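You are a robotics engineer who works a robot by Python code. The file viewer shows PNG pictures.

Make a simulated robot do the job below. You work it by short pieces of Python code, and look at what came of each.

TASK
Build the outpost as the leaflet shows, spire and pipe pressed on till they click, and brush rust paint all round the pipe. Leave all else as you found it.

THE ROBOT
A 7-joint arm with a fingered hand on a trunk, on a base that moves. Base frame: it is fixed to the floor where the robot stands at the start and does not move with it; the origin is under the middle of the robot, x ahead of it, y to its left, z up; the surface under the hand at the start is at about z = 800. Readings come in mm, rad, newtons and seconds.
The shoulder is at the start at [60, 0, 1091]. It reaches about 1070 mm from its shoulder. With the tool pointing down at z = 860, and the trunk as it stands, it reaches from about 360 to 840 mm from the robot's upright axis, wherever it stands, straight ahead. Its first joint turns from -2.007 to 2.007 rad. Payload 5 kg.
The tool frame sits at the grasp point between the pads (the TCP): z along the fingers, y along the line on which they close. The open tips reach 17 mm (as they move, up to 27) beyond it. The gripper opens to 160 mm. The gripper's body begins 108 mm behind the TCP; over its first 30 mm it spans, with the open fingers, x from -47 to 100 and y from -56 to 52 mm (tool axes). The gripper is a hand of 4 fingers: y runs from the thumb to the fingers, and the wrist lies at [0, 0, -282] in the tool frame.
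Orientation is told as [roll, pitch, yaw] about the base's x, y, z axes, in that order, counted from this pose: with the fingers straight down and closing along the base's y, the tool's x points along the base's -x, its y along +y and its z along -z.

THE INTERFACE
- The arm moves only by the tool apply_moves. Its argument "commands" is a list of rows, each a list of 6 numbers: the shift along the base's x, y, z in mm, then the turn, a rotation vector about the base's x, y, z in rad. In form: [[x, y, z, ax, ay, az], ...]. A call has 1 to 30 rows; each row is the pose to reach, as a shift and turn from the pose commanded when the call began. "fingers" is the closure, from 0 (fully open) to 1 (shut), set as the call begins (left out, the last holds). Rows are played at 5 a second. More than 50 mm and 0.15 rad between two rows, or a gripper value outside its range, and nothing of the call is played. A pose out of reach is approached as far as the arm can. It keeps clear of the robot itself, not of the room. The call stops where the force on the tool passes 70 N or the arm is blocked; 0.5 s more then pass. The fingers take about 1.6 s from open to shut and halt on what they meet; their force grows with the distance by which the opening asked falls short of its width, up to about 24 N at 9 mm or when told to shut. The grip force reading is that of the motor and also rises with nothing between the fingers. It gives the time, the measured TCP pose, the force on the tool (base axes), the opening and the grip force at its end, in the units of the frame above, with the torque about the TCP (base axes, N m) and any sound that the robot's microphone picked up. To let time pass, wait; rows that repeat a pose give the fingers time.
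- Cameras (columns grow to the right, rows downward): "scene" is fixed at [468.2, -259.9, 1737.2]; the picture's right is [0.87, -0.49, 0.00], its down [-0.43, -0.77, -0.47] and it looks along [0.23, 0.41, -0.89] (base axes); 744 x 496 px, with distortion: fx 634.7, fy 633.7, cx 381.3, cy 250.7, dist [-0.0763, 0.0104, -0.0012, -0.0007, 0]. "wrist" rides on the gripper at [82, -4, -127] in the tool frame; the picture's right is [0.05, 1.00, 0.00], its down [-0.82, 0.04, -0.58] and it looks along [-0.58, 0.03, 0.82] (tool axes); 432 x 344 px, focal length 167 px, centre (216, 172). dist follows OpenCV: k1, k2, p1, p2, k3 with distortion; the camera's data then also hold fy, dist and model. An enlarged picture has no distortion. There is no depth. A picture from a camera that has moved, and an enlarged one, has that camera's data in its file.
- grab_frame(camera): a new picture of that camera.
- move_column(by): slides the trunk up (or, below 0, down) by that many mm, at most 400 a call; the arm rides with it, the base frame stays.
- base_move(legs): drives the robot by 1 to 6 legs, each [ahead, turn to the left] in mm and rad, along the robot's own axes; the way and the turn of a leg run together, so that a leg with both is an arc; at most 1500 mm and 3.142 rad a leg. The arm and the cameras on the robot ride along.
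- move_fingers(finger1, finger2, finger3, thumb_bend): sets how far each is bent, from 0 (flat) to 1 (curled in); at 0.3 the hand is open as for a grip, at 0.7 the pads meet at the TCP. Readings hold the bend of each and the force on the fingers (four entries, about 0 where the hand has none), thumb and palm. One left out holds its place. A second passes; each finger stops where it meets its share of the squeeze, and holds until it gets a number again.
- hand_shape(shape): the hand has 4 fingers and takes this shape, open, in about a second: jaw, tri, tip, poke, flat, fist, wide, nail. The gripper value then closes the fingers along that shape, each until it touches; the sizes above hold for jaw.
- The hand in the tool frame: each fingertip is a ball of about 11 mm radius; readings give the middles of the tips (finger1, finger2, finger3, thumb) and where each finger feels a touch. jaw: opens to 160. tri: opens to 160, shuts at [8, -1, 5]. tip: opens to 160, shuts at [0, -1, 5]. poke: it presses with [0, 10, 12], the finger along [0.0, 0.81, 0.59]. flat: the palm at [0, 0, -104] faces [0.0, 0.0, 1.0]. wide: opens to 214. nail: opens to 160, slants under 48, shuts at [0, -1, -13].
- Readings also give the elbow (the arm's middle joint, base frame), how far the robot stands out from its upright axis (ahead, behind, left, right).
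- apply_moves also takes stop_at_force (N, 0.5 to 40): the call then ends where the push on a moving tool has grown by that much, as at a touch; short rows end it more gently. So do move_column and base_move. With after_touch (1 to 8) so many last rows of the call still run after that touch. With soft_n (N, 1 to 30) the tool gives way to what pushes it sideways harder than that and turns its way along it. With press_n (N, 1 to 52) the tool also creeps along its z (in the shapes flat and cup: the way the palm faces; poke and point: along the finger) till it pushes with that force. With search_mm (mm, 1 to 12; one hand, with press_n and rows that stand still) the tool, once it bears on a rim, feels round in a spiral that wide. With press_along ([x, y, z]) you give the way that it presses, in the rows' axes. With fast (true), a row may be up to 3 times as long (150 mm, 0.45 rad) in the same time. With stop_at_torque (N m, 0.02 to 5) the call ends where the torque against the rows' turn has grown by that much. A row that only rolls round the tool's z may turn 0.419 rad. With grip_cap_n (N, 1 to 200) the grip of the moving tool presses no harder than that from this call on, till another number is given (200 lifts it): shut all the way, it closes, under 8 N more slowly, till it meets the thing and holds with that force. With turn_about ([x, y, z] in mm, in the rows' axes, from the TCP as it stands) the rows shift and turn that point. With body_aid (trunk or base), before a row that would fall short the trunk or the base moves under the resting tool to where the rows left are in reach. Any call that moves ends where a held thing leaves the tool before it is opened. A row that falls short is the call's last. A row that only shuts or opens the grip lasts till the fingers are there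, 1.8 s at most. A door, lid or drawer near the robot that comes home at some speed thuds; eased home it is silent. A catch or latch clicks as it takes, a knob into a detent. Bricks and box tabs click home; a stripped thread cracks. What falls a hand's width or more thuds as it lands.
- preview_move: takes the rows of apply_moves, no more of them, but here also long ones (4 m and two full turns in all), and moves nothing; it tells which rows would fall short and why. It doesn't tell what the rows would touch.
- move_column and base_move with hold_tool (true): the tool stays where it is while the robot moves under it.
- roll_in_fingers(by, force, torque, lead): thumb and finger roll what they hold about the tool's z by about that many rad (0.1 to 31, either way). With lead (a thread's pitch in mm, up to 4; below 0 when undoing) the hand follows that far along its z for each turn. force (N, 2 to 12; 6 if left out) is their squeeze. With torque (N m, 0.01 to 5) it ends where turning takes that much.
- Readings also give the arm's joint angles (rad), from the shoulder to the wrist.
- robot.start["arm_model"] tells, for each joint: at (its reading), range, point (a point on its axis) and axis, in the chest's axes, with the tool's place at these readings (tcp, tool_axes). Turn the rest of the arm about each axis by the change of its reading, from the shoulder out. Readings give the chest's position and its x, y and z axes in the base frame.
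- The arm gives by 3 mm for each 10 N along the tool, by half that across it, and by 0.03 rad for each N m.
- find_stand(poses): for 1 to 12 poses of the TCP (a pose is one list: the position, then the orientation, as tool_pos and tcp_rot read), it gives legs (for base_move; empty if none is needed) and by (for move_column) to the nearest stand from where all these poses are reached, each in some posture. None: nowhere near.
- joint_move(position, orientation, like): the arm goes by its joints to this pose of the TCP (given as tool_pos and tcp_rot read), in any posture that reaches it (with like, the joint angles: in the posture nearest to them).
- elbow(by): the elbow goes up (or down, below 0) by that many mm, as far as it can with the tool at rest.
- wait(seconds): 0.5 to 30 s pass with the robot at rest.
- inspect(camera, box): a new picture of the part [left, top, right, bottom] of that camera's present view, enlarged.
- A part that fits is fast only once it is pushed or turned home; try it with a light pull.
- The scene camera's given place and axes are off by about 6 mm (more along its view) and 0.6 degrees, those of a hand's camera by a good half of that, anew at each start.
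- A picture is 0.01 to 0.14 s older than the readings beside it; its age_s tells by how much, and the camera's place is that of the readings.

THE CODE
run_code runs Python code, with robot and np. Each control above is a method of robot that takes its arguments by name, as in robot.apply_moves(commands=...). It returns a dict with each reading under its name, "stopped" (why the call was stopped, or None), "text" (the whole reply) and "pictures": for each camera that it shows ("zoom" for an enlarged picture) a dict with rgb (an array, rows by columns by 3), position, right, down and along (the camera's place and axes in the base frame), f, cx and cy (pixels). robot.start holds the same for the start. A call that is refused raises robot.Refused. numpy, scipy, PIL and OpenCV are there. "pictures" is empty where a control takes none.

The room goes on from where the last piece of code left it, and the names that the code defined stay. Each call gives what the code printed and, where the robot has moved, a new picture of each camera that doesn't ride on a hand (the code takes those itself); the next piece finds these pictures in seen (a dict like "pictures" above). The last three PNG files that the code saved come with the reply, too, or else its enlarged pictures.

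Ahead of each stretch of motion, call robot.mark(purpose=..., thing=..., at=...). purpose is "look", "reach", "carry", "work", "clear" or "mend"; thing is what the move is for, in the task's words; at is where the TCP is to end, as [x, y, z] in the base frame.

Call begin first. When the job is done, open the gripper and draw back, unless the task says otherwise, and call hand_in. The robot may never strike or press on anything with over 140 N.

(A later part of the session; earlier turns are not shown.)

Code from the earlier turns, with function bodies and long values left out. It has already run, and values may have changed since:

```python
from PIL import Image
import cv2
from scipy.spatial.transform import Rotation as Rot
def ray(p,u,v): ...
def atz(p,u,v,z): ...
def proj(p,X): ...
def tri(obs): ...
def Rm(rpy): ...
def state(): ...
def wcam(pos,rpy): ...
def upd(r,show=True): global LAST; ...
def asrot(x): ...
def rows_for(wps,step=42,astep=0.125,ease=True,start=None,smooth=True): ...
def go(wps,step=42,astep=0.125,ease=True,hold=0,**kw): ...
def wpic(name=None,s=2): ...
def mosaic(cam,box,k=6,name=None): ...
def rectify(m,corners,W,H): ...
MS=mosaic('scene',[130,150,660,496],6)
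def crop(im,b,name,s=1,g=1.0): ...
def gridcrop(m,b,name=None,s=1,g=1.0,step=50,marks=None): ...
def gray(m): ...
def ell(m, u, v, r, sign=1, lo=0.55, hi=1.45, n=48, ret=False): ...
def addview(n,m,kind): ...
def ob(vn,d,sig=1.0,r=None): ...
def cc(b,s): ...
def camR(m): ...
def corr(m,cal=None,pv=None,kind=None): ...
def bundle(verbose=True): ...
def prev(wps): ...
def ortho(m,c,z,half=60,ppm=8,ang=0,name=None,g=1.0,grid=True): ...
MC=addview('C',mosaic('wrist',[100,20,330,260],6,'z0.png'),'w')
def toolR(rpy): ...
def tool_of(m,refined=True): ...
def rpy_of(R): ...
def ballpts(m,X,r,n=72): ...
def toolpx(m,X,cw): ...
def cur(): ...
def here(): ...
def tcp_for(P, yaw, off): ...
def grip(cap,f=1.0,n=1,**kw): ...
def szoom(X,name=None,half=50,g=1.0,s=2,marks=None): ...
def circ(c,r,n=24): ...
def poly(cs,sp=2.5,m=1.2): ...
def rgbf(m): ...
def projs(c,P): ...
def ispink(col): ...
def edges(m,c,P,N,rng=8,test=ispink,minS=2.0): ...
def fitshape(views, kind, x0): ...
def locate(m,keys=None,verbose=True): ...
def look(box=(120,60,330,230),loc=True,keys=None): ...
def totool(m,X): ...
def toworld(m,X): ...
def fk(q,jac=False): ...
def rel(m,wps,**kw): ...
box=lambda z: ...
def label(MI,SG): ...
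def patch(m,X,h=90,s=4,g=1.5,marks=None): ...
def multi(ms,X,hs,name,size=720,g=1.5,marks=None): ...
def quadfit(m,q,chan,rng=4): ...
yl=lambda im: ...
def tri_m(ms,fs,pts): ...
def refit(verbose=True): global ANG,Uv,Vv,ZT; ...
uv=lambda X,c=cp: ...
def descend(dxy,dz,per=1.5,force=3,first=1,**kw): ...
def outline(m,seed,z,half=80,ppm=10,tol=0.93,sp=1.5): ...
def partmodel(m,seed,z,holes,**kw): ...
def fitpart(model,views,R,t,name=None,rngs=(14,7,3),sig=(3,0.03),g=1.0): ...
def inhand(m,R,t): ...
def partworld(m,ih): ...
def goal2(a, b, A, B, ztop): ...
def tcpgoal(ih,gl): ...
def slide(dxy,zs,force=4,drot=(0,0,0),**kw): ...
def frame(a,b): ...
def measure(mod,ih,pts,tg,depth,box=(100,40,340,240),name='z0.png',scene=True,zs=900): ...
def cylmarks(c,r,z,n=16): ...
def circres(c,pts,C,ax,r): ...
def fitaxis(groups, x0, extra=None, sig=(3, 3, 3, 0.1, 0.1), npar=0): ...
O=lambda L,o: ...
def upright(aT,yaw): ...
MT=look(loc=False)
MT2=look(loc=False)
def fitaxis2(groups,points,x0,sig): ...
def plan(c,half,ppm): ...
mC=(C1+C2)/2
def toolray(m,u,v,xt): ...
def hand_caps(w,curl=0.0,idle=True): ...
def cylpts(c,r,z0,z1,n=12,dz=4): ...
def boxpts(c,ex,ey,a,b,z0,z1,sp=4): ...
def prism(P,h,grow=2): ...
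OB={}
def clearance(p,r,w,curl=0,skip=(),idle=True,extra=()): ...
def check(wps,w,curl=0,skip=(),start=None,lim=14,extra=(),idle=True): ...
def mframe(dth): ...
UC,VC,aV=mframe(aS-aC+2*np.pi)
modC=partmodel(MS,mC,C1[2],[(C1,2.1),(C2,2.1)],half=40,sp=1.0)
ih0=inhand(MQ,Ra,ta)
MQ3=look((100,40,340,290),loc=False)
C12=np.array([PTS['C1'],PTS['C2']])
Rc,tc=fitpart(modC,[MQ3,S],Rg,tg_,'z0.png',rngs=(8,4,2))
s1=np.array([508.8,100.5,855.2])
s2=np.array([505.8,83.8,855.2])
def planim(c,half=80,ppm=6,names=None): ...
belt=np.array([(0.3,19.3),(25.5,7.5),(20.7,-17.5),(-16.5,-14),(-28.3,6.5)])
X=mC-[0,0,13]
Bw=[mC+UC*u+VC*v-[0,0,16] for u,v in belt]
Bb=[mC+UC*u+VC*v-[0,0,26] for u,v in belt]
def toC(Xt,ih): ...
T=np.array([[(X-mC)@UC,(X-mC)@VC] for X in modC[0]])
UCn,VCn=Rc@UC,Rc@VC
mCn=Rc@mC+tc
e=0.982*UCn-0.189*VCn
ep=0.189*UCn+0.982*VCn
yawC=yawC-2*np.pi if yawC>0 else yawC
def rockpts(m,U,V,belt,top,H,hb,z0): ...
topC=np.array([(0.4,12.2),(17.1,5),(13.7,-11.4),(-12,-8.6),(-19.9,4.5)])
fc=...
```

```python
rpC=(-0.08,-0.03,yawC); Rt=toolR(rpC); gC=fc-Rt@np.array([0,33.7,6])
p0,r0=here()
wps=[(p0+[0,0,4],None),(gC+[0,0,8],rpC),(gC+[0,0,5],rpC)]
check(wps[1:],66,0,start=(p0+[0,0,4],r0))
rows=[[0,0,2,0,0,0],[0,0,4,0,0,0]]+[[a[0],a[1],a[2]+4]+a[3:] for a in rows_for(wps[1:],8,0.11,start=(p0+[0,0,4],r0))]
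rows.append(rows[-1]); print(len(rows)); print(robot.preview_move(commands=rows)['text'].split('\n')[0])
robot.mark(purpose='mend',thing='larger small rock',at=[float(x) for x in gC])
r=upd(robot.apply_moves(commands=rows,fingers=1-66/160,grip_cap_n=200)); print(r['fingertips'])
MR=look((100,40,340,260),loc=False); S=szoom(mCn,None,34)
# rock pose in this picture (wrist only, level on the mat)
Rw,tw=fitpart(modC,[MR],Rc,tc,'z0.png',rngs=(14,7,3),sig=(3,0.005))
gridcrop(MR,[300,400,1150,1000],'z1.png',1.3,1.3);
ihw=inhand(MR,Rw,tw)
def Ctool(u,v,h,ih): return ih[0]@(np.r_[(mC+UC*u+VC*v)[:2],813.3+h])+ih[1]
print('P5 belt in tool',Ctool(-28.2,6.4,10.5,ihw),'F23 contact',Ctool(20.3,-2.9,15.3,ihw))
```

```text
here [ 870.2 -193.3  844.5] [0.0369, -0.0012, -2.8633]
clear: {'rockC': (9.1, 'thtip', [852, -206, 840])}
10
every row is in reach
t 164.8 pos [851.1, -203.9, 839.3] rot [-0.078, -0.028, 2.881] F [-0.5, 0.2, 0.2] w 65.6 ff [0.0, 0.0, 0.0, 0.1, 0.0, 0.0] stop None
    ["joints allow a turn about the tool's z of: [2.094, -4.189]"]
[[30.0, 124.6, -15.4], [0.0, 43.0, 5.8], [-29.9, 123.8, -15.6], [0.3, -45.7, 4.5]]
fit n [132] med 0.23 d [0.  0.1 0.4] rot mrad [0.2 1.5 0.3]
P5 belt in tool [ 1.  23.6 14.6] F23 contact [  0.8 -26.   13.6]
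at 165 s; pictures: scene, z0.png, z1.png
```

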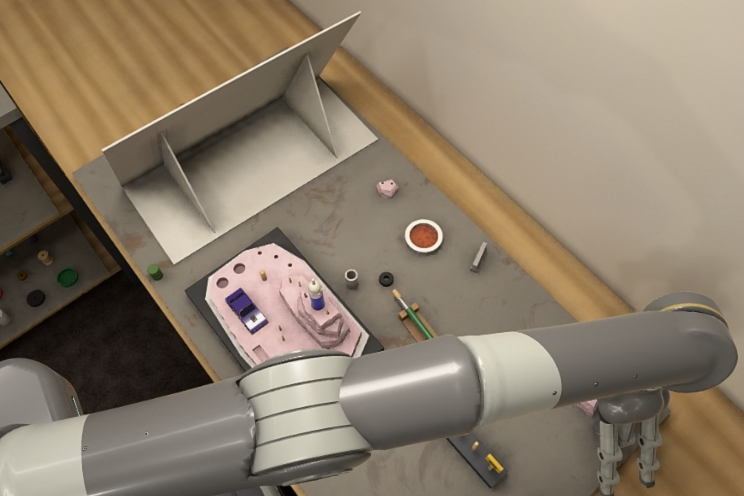

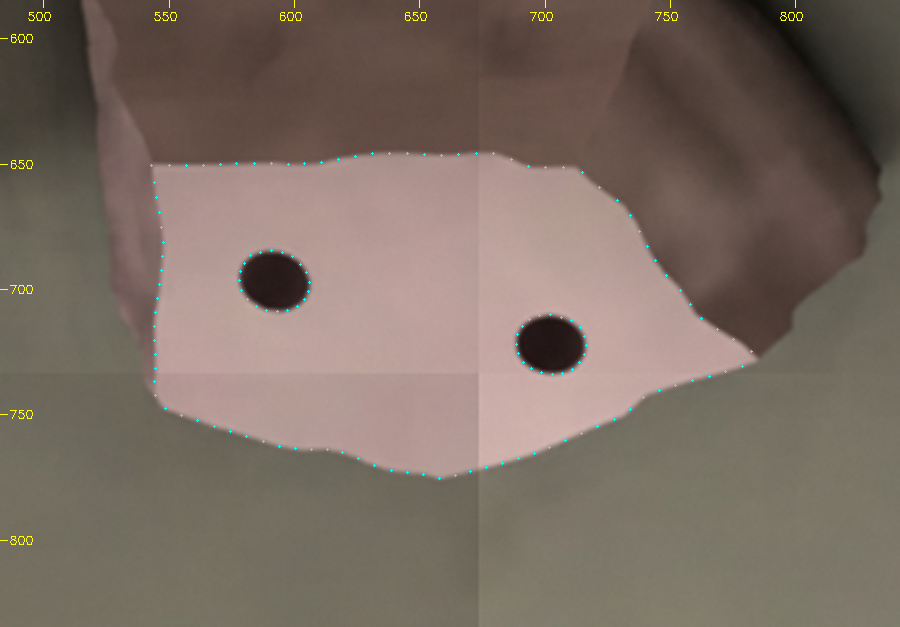

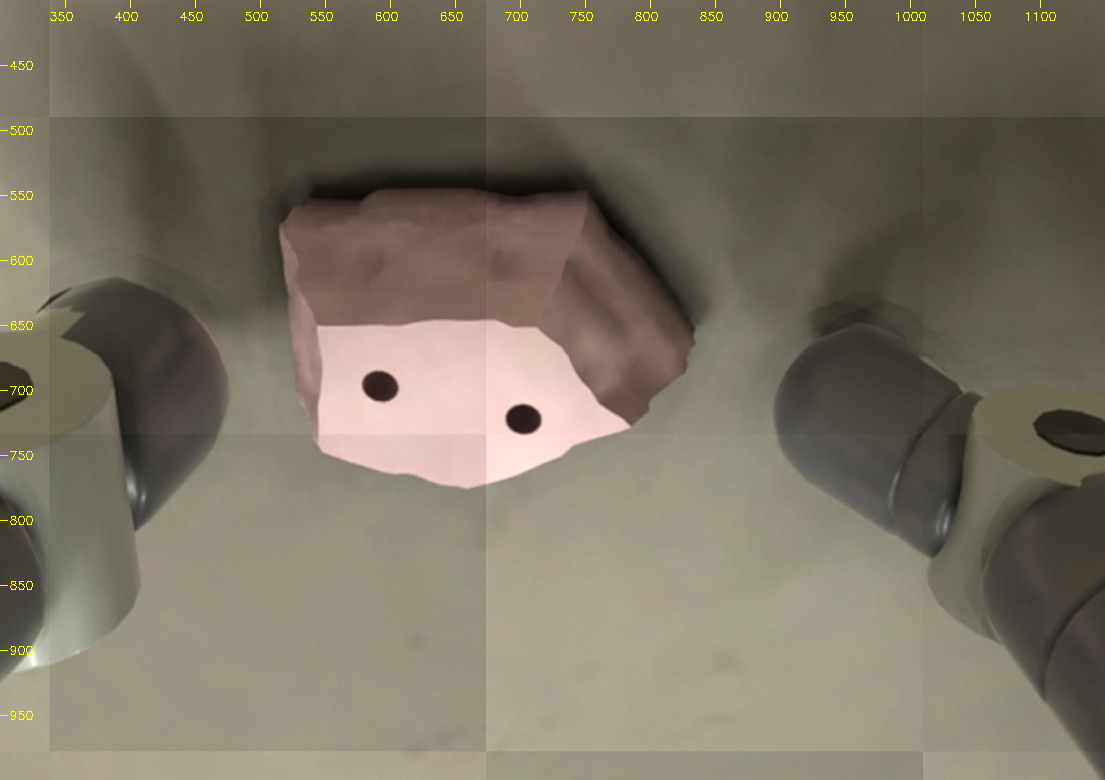

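```python
def mod_at(m,R,t,px,h):
    X=atz(corr(m),*px,813.3+h); X=R.T@(X-t); u,v=(X-mC)@UC,(X-mC)@VC; return np.round([0.982*u-0.189*v,0.189*u+0.982*v],1).tolist()
for nm,m,R,t,pxs in (('MR belt',MR,Rw,tw,[(826,687),(833,663),(835,655)]),('MS',MS,np.eye(3),np.zeros(3),[(2822,1582),(2827,1576),(2834,1563)]),('MT',MT,np.eye(3),np.zeros(3),[(779,896),(768,867)])):
    for q in pxs: print(nm,q,[(h,mod_at(m,R,t,q,h)) for h in (0,5,8,11,14)])
multi([MR,MS,MT,MQ3],mC,[1,1,1,1],'z0.png') if False else None
gridcrop(MR,[720,560,900,780],'z0.png',5,2.0,step=20);
gridcrop(MS,[2760,1480,2880,1600],'z1.png',8,1.3,step=20);
```

```text
MR belt (826, 687) [(0, [-28.8, 9.0]), (5, [-28.3, 6.1]), (8, [-28.0, 4.3]), (11, [-27.7, 2.6]), (14, [-27.4, 0.8])]
MR belt (833, 663) [(0, [-29.4, 4.1]), (5, [-28.9, 1.4]), (8, [-28.6, -0.3]), (11, [-28.3, -1.9]), (14, [-27.9, -3.6])]
MR belt (835, 655) [(0, [-29.6, 2.5]), (5, [-29.0, -0.2]), (8, [-28.7, -1.8]), (11, [-28.4, -3.4]), (14, [-28.1, -5.0])]
MS (2822, 1582) [(0, [-29.6, 1.5]), (5, [-30.0, 3.6]), (8, [-30.2, 4.8]), (11, [-30.4, 6.1]), (14, [-30.6, 7.3])]
MS (2827, 1576) [(0, [-28.9, -0.4]), (5, [-29.3, 1.7]), (8, [-29.5, 2.9]), (11, [-29.7, 4.2]), (14, [-30.0, 5.4])]
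MS (2834, 1563) [(0, [-27.0, -3.8]), (5, [-27.4, -1.7]), (8, [-27.6, -0.4]), (11, [-27.9, 0.9]), (14, [-28.1, 2.2])]
MT (779, 896) [(0, [-36.1, -8.0]), (5, [-32.7, -3.3]), (8, [-30.6, -0.4]), (11, [-28.5, 2.4]), (14, [-26.5, 5.3])]
MT (768, 867) [(0, [-29.7, 2.0]), (5, [-26.5, 6.5]), (8, [-24.5, 9.1]), (11, [-22.5, 11.8]), (14, [-20.6, 14.5])]
at 165 s; pictures: z0.png, z1.png
```

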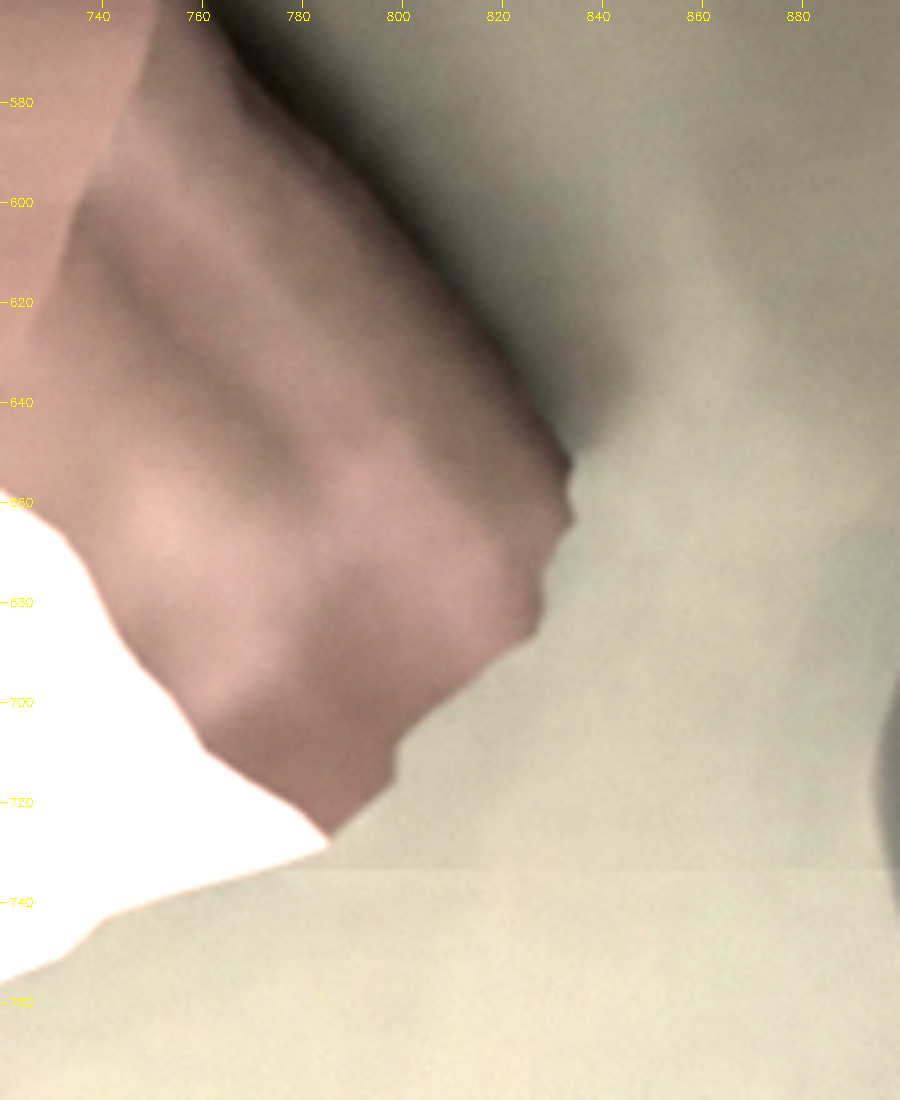

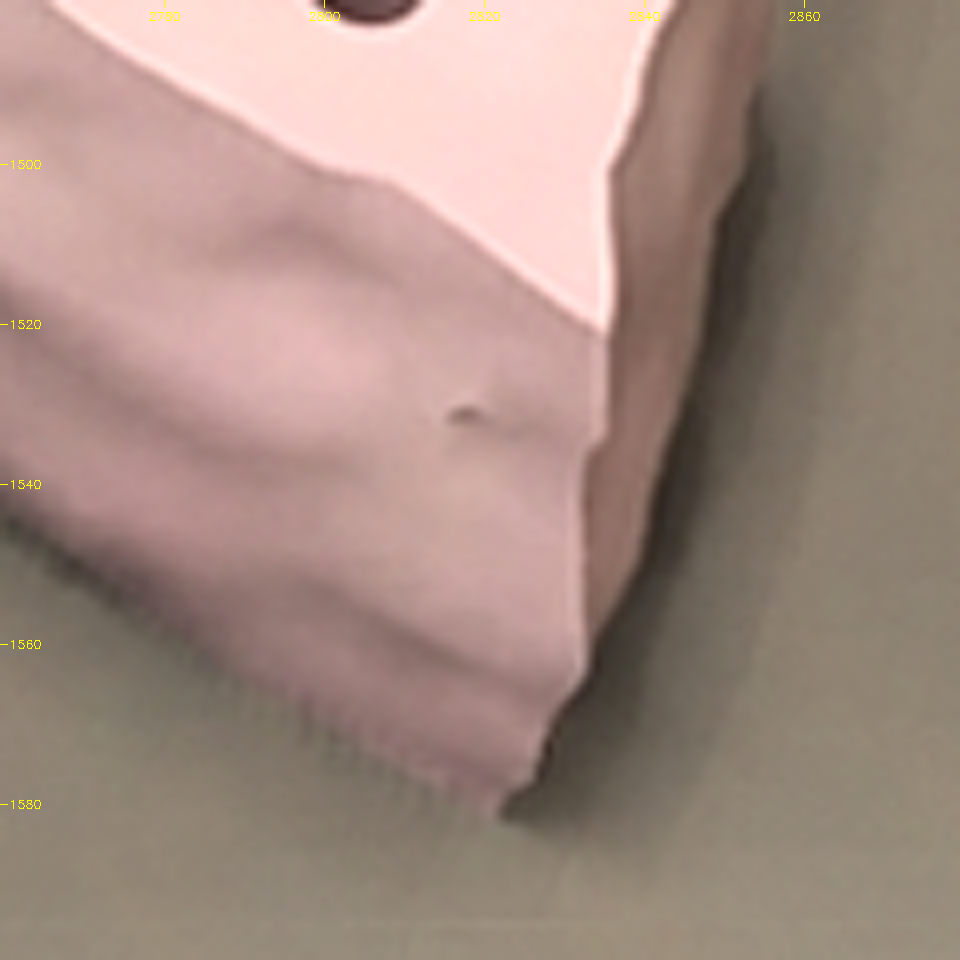

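```python
robot.mark(purpose='mend',thing='larger small rock',at=[851.5,-204.5,834.5])
r=slide((0,0),[2,4,5.7,5.7],force=2)
MR2=look((100,40,340,260),loc=False)
Rw2,tw2=fitpart(modC,[MR2],Rc,tc,None,rngs=(14,7,3),sig=(3,0.005)); ihw2=inhand(MR2,Rw2,tw2)
print('ridge in tool',Ctool(-27.0,6.8,12.5,ihw2),'F23 contact',Ctool(20.3,-2.4,15.3,ihw2),r['fingertips'])
gridcrop(MR2,[300,400,1150,1000],'z1.png',1.3,1.3);
```

```text
t 165.7 pos [852.6, -205.4, 833.4] rot [-0.078, -0.028, 2.881] F [0.1, 0.5, 1.9] w 65.6 ff [0.1, 1.2, 0.1, 0.0, 0.0, 0.1] stop None
    ['touch: [-, [6.0, 43.3, 18.4], -, -]', "joints allow a turn about the tool's z of: [2.094, -4.189]"]
fit n [132] med 0.24 d [-0.   0.1 -0.4] rot mrad [0.8 1.1 0.6]
ridge in tool [-0.2 21.7  7.5] F23 contact [ -0.3 -26.6   8.4] [[30.0, 124.6, -15.4], [0.0, 43.0, 5.8], [-29.9, 123.8, -15.6], [0.3, -45.7, 4.5]]
at 166 s; pictures: scene, z1.png
```

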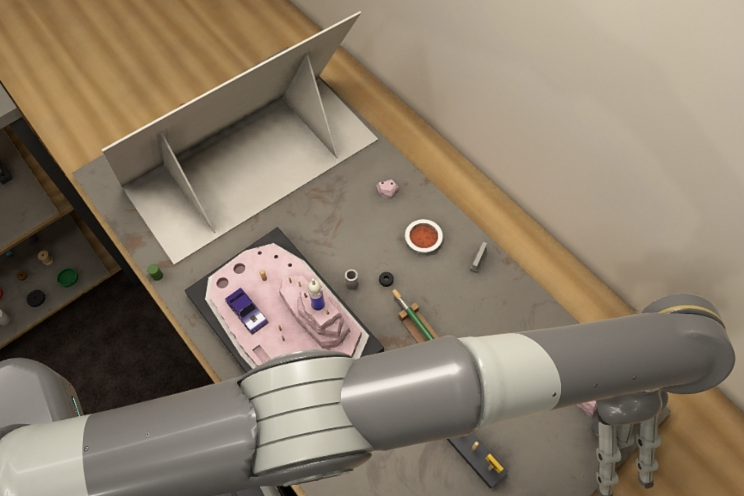

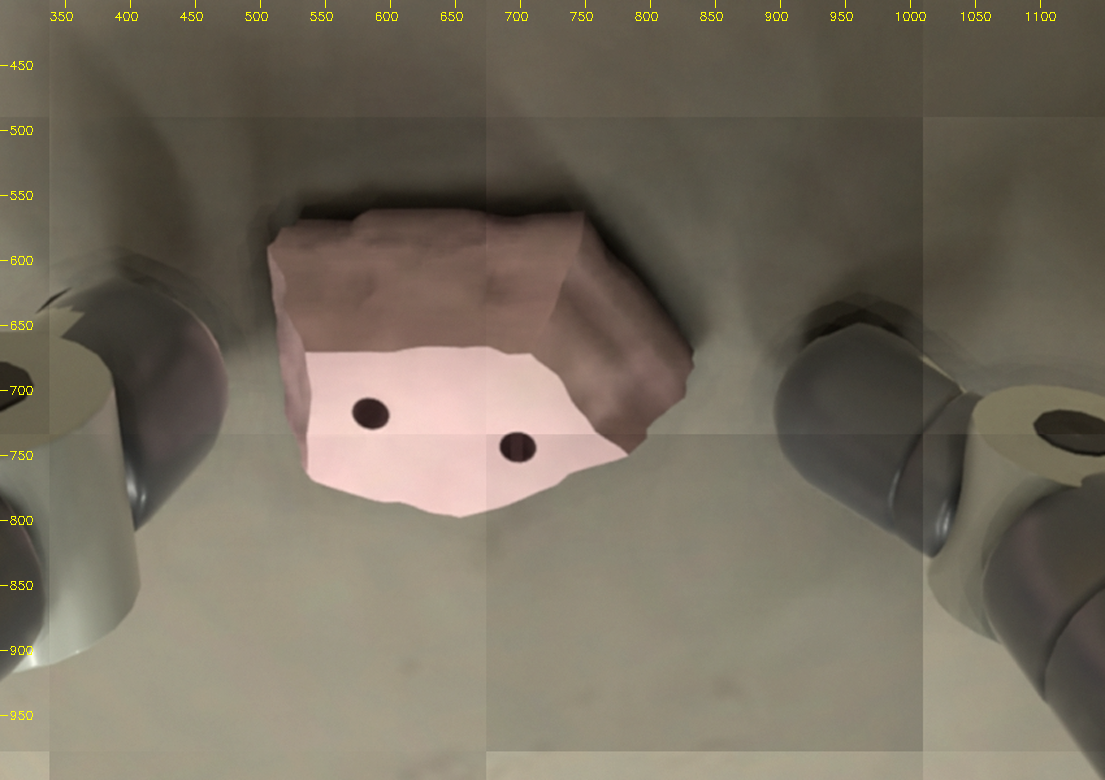

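```python
r=upd(robot.apply_moves(commands=[[0,0,0.6,0,0,0]]*5,fingers=1-41/160,grip_cap_n=7)); print(r['fingertips'],r['grip_force'])
def normals(r):
    for i in (1,3):
        t=r.get('touch',[None]*4)[i]
        if t is not None:
            d=np.array(t)-np.array(r['fingertips'][i]); print('  tip',i,'len %.1f'%np.linalg.norm(d),'side %.0f'%np.degrees(np.arctan2(d[0],abs(d[1]))),'down %.0f'%np.degrees(np.arcsin(d[2]/np.linalg.norm(d))))
normals(r)
MR3=look((100,40,340,260),loc=False)
Rw3,tw3=fitpart(modC,[MR3],Rw2,tw2,None,rngs=(14,7,3),sig=(3,0.02)); ihC=inhand(MR3,Rw3,tw3)
gridcrop(MR3,[300,400,1150,1000],'z1.png',1.3,1.3);
```

```text
t 167.8 pos [851.1, -206.3, 835.3] rot [-0.077, -0.029, 2.883] F [-0.1, 0.0, 1.4] w 43.4 ff [0.1, 5.0, 0.0, 0.0, 5.2, 0.0] stop None
    ['mean force: [-0.09, 0.19, 1.48]', 'touch: [-, [-0.1, 24.3, 10.0], -, [0.3, -24.2, 7.9]]', "joints allow a turn about the tool's z of: [2.094, -4.189]"]
[[30.7, 98.3, 3.6], [0.2, 31.0, 6.0], [-30.0, 103.2, 1.3], [-1.0, -33.7, 4.0]] 6.5
  tip 1 len 7.8 side -3 down 31
  tip 3 len 10.4 side 8 down 22
fit n [132] med 0.12 d [-0.3 -2.5  0.1] rot mrad [16.4  3.   6.1]
at 168 s; pictures: scene, z1.png
```

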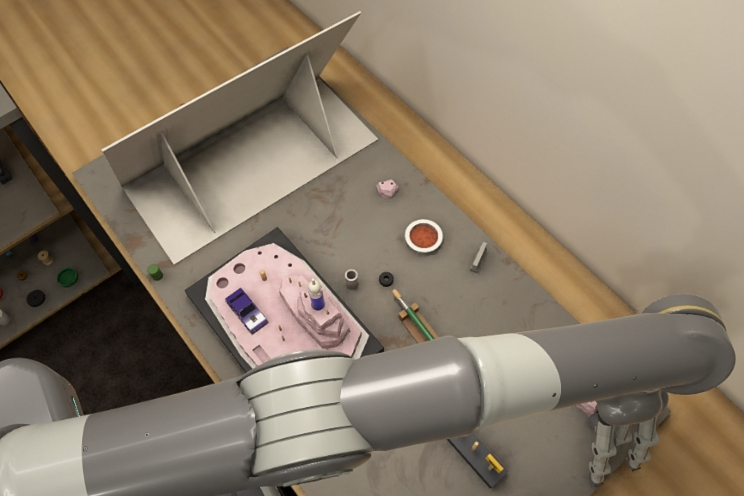

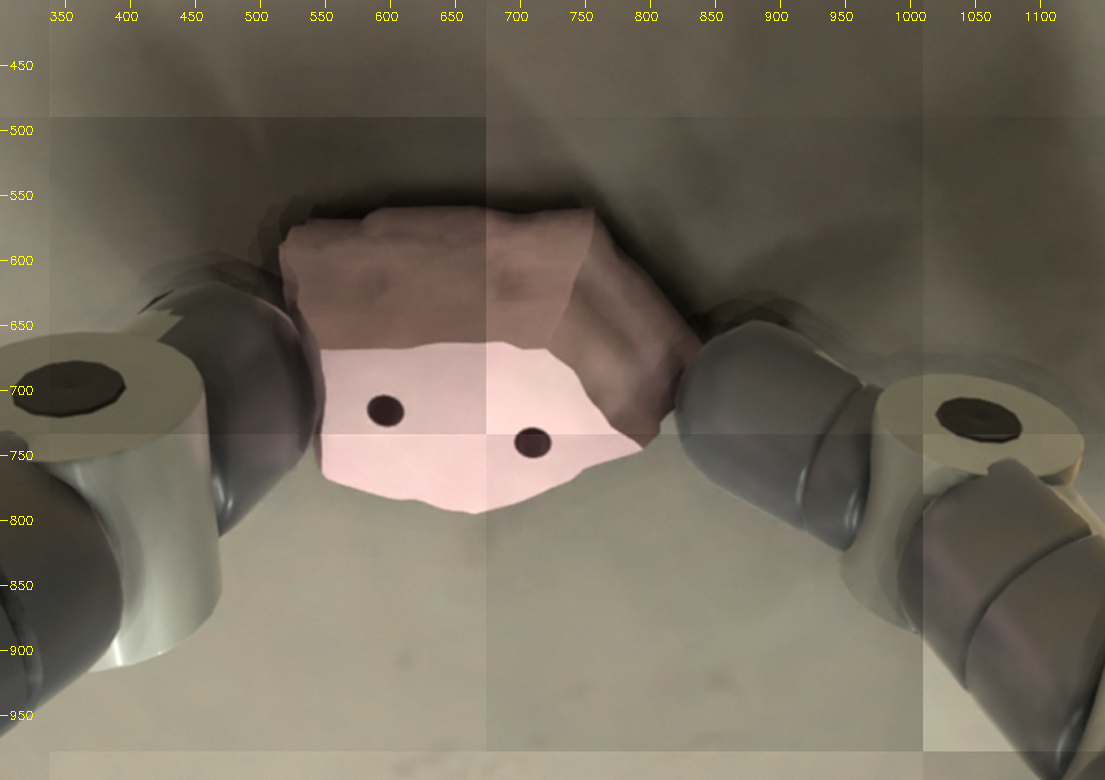

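```python
robot.mark(purpose='carry',thing='larger small rock',at=[851,-206,843])
r=upd(robot.apply_moves(commands=[[0,0,2,0,0,0],[0,0,4.5,0,0,0],[0,0,7,0,0,0]])); print(r['fingertips'],r['grip_force']); normals(r)
MR4=look((100,40,340,260),loc=False)
Rw4,tw4=fitpart(modC,[MR4],*partworld(MR4,ihC),None,rngs=(20,14,7,3),sig=(3,0.03)); 
gridcrop(MR4,[300,400,1150,1000],'z1.png',1.3,1.3);
```

```text
t 169.2 pos [850.3, -204.3, 841.8] rot [-0.077, -0.029, 2.883] F [0.3, -0.2, 0.1] w 40.1 ff [0.0, 0.0, 0.0, 0.0, 0.0, 0.1] stop stopped in row 3: the held thing left the tool; the commanded pose is now the measured one
    ["joints allow a turn about the tool's z of: [2.094, -4.189]", 'stopped in row 3: the held thing left the tool; the commanded pose is now the measured one']
[[30.0, 124.4, -13.7], [0.2, 31.0, 6.0], [-30.6, 119.7, -10.0], [0.1, -32.4, 4.1]] 0.1
fit n [13] med 0.33 d [ 6.1 -2.3 13.1] rot mrad [196.  -79.9   7.4]
at 169 s; pictures: scene, z1.png
```

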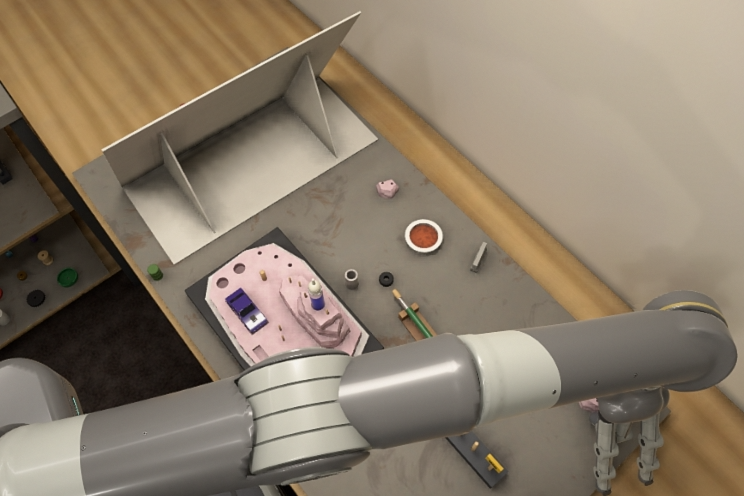

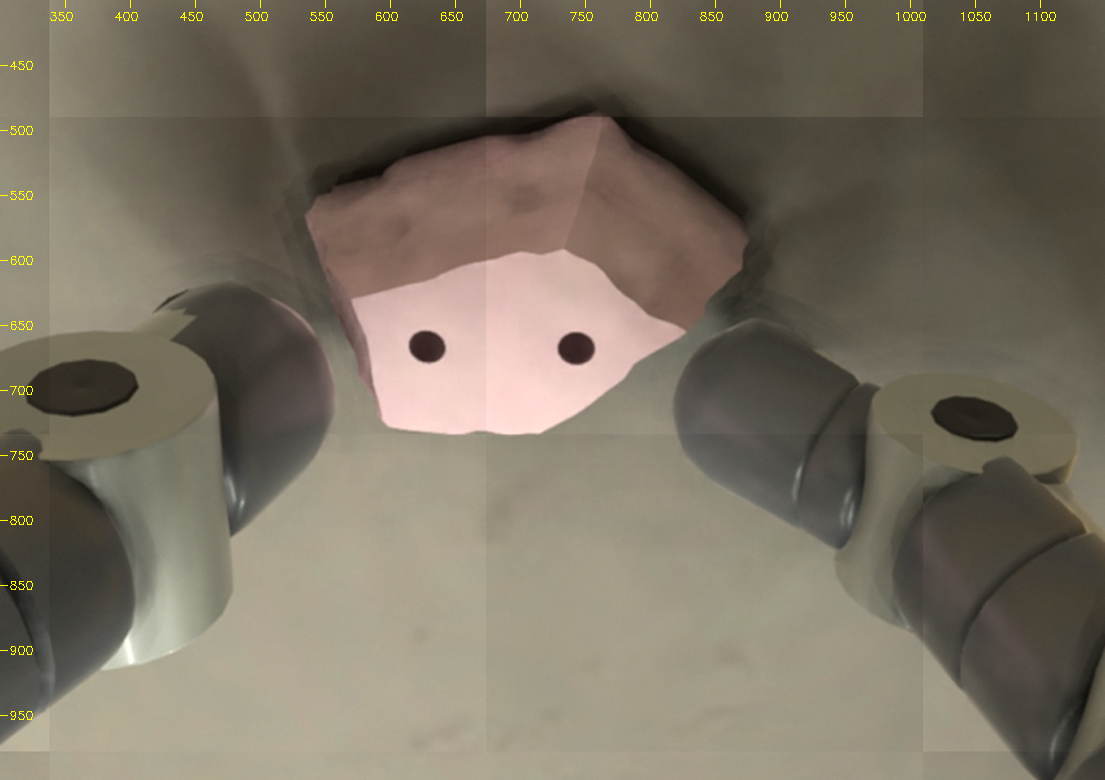

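```python
import linecache,re
ks=sorted([k for k in linecache.cache if re.match(r'code\d+$',k)],key=lambda k:int(k[4:]))
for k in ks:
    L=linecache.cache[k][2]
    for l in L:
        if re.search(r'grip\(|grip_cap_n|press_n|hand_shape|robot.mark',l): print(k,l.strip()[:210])
print('finger centre in rock',toC([0.2,31,6],ihC),'touch',toC([-0.1,24.3,10],ihC)); print('thumb',toC([-1,-33.7,4],ihC),toC([0.3,-24.2,7.9],ihC))
```

```text
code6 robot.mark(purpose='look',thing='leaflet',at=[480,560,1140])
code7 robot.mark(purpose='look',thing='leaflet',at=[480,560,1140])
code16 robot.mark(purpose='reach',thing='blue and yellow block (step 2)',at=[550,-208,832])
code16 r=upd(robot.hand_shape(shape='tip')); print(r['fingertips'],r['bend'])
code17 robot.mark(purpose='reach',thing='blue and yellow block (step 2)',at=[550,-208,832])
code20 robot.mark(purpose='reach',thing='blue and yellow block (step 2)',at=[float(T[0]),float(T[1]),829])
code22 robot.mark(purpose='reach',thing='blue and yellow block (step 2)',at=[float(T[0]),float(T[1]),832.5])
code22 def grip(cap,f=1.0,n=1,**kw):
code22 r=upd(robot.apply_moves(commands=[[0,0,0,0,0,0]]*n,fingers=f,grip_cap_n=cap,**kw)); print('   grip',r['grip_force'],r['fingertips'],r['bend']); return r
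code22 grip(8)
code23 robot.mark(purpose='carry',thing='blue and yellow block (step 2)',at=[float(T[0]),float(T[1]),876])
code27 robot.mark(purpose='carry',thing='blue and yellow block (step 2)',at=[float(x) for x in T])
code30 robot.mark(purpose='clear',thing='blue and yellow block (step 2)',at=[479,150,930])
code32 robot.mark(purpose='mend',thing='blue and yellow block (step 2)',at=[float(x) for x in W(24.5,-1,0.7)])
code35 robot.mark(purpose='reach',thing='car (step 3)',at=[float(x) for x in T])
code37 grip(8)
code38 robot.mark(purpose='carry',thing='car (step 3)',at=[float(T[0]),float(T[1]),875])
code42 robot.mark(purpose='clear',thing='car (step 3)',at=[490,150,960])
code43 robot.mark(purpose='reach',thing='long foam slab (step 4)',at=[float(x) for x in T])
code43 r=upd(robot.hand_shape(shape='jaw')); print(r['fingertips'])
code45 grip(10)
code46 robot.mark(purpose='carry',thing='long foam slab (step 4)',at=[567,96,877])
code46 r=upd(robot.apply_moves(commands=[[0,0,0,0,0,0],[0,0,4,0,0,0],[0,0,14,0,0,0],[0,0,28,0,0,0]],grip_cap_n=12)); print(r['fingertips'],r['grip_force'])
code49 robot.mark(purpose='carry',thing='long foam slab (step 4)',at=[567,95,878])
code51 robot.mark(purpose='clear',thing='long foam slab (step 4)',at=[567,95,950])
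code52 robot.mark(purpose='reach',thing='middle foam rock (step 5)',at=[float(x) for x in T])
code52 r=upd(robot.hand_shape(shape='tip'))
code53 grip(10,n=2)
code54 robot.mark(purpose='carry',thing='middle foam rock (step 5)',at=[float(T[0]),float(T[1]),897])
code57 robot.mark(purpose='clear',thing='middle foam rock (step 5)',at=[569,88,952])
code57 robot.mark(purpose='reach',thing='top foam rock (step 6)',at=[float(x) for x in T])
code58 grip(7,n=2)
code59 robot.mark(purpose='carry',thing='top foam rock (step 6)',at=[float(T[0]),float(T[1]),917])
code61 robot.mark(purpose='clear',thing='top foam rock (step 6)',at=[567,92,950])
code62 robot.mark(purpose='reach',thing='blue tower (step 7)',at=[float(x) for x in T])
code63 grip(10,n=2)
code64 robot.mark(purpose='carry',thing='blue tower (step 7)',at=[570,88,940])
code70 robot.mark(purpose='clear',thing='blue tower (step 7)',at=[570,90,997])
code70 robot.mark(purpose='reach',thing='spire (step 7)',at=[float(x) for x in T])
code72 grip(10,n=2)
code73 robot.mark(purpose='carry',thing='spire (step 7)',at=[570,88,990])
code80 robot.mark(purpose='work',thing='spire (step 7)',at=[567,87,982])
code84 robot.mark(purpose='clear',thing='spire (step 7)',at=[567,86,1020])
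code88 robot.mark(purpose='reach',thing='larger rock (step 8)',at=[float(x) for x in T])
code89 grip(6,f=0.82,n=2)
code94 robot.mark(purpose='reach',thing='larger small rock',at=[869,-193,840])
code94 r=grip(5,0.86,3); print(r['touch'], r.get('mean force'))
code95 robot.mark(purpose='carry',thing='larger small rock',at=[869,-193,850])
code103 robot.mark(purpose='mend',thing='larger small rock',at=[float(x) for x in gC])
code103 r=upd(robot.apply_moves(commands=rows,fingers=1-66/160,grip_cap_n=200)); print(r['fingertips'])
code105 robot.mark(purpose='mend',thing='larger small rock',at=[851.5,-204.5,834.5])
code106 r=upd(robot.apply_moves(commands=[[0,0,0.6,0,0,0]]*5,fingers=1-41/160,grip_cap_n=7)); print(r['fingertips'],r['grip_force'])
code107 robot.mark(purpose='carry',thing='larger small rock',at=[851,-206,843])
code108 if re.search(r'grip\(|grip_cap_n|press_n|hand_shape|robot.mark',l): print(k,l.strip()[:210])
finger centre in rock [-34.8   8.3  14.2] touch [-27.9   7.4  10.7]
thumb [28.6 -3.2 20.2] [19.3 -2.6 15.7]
at 169 s; pictures: none, as the robot has not moved
```

```python
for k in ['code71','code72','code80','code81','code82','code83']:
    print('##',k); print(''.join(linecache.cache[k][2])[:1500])
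cm=corr(MR4); o=cc([300,400],1.3)
a=atz(cm,*o(427,346),839.3); b=atz(cm,*o(576,348),839.3)
Rg,tg_=goal2(C12[0],C12[1],a,b,839.3)
Rc,tc=fitpart(modC,[MR4],Rg,tg_,'z0.png',rngs=(8,4,2),sig=(1,0.005))
print('holes',C12@Rc.T+tc, 'rot',Rot.from_matrix(Rc).as_rotvec()*1000)
```

```text
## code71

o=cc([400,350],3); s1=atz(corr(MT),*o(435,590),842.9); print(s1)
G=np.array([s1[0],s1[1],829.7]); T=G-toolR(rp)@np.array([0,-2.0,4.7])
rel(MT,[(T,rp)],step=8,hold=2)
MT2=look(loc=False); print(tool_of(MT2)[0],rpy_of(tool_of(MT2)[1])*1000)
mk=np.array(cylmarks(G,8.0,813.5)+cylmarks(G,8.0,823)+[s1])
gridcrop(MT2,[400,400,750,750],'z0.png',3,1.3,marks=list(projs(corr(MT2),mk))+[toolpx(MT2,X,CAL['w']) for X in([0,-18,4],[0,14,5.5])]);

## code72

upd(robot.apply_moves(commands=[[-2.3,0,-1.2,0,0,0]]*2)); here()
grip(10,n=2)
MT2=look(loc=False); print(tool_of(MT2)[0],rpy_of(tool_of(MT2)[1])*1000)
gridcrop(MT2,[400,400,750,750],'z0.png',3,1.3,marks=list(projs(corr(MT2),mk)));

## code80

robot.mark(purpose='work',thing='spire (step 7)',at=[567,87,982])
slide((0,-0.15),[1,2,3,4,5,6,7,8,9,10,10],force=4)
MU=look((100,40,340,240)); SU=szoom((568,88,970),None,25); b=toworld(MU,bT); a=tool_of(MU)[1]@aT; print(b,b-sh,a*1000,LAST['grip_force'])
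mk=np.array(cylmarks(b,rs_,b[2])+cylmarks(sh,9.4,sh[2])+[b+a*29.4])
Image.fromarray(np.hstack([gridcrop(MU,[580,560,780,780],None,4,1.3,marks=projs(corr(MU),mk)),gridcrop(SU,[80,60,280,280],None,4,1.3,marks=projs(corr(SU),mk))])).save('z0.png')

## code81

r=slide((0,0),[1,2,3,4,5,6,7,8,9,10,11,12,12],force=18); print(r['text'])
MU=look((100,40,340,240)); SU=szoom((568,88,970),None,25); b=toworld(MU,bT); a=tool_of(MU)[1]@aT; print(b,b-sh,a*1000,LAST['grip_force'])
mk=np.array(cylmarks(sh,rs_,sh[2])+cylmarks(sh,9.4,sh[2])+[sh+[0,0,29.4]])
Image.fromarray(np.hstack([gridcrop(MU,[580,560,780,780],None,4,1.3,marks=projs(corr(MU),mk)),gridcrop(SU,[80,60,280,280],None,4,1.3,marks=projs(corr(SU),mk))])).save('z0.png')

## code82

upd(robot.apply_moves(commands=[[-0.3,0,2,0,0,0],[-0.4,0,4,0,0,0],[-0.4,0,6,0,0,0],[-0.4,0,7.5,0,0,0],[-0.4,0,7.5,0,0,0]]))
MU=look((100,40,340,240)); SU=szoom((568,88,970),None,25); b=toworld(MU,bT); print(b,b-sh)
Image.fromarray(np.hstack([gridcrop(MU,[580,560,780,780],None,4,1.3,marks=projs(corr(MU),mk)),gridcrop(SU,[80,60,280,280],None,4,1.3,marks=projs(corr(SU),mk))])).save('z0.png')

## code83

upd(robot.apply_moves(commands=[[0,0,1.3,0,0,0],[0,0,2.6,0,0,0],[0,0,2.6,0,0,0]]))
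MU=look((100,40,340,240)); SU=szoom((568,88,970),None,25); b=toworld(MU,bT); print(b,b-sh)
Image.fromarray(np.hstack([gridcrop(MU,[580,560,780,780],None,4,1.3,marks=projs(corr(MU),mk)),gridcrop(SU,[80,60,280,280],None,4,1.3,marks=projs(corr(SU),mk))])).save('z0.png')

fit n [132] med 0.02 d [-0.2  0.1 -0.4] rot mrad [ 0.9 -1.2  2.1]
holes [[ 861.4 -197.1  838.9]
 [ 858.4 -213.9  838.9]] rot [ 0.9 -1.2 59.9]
at 169 s; pictures: z0.png
```

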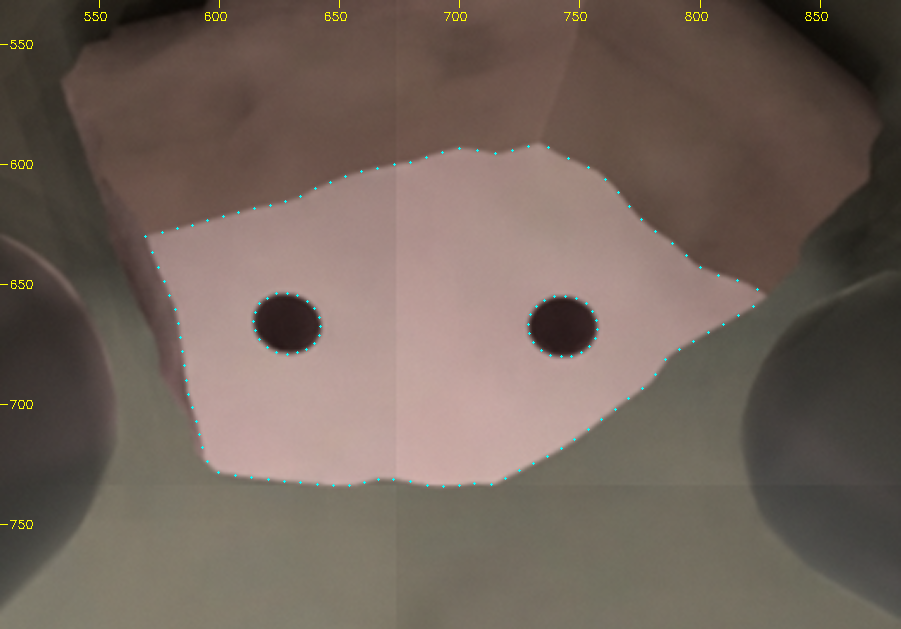

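```python
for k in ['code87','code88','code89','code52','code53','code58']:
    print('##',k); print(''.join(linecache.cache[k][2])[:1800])
for n in ['MN','MN2','MP','MQ','MQ2']:
    if n in globals(): print(n,tool_of(globals()[n])[0],rpy_of(tool_of(globals()[n])[1])*1000)
```

```text
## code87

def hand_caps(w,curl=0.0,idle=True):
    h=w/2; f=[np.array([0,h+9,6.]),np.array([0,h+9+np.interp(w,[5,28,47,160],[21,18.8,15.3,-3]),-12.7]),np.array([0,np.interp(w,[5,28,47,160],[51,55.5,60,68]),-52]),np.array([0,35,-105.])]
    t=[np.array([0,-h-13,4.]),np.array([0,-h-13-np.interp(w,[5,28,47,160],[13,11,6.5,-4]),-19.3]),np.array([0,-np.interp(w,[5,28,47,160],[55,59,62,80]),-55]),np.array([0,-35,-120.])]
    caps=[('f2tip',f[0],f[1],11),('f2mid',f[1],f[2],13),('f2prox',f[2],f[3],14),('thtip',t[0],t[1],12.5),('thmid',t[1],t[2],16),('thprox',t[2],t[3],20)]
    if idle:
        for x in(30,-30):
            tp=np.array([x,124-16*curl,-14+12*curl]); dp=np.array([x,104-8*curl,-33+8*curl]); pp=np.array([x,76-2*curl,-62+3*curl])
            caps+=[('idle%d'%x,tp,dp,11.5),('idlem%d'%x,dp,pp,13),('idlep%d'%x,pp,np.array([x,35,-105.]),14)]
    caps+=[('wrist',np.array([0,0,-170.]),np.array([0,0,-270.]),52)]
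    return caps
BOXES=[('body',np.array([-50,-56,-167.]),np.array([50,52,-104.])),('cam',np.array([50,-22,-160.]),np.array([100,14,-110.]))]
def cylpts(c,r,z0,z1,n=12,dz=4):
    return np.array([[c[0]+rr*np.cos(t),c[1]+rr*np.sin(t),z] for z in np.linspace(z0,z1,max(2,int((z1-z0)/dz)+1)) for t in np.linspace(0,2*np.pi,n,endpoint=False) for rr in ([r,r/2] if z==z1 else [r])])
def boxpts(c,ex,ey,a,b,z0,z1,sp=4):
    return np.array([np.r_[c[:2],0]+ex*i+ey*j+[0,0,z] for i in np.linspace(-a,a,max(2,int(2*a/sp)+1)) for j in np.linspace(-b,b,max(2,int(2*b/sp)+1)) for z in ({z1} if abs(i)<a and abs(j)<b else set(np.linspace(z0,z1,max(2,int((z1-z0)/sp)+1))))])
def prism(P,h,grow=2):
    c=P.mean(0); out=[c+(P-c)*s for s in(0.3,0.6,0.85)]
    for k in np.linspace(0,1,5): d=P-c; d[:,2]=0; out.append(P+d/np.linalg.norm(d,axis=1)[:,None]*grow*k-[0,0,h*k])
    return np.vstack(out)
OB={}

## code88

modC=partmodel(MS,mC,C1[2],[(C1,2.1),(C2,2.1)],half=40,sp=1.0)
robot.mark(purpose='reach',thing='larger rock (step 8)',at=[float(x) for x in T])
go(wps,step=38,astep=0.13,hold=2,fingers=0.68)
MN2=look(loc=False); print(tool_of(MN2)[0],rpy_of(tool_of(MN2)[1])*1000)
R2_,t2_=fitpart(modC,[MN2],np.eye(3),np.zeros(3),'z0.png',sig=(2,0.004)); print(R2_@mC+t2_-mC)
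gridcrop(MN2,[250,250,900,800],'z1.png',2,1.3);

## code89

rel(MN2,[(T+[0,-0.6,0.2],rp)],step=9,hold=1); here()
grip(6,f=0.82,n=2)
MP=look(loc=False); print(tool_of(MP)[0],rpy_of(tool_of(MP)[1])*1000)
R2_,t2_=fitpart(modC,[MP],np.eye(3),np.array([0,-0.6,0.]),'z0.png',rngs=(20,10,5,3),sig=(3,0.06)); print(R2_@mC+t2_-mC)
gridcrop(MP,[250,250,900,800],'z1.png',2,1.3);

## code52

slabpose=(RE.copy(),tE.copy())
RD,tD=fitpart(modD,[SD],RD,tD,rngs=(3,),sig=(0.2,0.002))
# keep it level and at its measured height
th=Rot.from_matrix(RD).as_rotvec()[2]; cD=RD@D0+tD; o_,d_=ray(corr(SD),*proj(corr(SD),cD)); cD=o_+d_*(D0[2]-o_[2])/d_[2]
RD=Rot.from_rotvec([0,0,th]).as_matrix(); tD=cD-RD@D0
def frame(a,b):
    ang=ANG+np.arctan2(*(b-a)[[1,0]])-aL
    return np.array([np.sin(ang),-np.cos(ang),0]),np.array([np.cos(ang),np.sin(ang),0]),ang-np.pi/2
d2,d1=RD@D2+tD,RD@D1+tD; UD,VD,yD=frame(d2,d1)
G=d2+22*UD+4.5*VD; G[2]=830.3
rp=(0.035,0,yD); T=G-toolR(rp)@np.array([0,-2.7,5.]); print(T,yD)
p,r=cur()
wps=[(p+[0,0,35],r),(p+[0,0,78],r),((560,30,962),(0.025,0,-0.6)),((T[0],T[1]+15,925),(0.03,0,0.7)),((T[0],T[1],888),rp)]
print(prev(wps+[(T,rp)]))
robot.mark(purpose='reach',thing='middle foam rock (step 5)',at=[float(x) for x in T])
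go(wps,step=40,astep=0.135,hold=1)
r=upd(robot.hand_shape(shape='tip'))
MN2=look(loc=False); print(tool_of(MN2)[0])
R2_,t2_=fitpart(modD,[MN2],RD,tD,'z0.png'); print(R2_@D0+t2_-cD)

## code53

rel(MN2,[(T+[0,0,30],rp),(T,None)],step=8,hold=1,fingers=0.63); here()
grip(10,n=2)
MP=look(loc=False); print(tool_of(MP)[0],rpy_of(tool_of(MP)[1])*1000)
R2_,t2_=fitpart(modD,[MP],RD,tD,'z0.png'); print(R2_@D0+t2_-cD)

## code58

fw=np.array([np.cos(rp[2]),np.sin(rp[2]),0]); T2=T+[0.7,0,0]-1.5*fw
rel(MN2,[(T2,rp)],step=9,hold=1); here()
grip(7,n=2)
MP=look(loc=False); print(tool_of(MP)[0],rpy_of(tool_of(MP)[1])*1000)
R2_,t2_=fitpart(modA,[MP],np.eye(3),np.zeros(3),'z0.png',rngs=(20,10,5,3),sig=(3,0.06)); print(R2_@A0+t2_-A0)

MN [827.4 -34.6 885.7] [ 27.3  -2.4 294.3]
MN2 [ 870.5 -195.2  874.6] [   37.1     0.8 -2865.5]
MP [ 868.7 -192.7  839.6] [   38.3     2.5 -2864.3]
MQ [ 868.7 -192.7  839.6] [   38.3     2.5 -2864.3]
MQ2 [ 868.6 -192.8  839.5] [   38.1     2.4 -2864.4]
at 169 s; pictures: none, as the robot has not moved
```

```python
SK=szoom([545,90,880],None,42)
def outl(n,z): 
    P=OB[n]; P=P[np.abs(P[:,2]-z)<0.8]; return P
print([ (n,np.unique(OB[n][:,2].round()).tolist()) for n in('slab','rockD','rockA')])
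mk=np.vstack([OB[n][-len(OB[n])//8:] for n in('slab','rockD','rockA')]+[OB[n][3*len(OB[n])//8:4*len(OB[n])//8] for n in('slab','rockD','rockA')])
im=gridcrop(SK,[120,60,560,480],None,2.6,1.0).copy()
for u,v in projs(corr(SK),mk): cv2.circle(im,(int((u-120+.5)*2.6),int((v-60+.5)*2.6)),1,(0,200,0),-1)
Image.fromarray(im).save('z0.png')
gridcrop(MR3,[150,550,650,1000],'z1.png',2.4,1.5);
```

```text
[('slab', [855.0, 856.0, 860.0, 861.0, 865.0, 866.0, 870.0, 871.0, 875.0, 876.0]), ('rockD', [875.0, 876.0, 880.0, 881.0, 885.0, 886.0, 890.0, 891.0, 895.0, 896.0]), ('rockA', [895.0, 896.0, 899.0, 900.0, 903.0, 904.0, 907.0, 908.0, 911.0, 912.0])]
at 169 s; pictures: z0.png, z1.png
```

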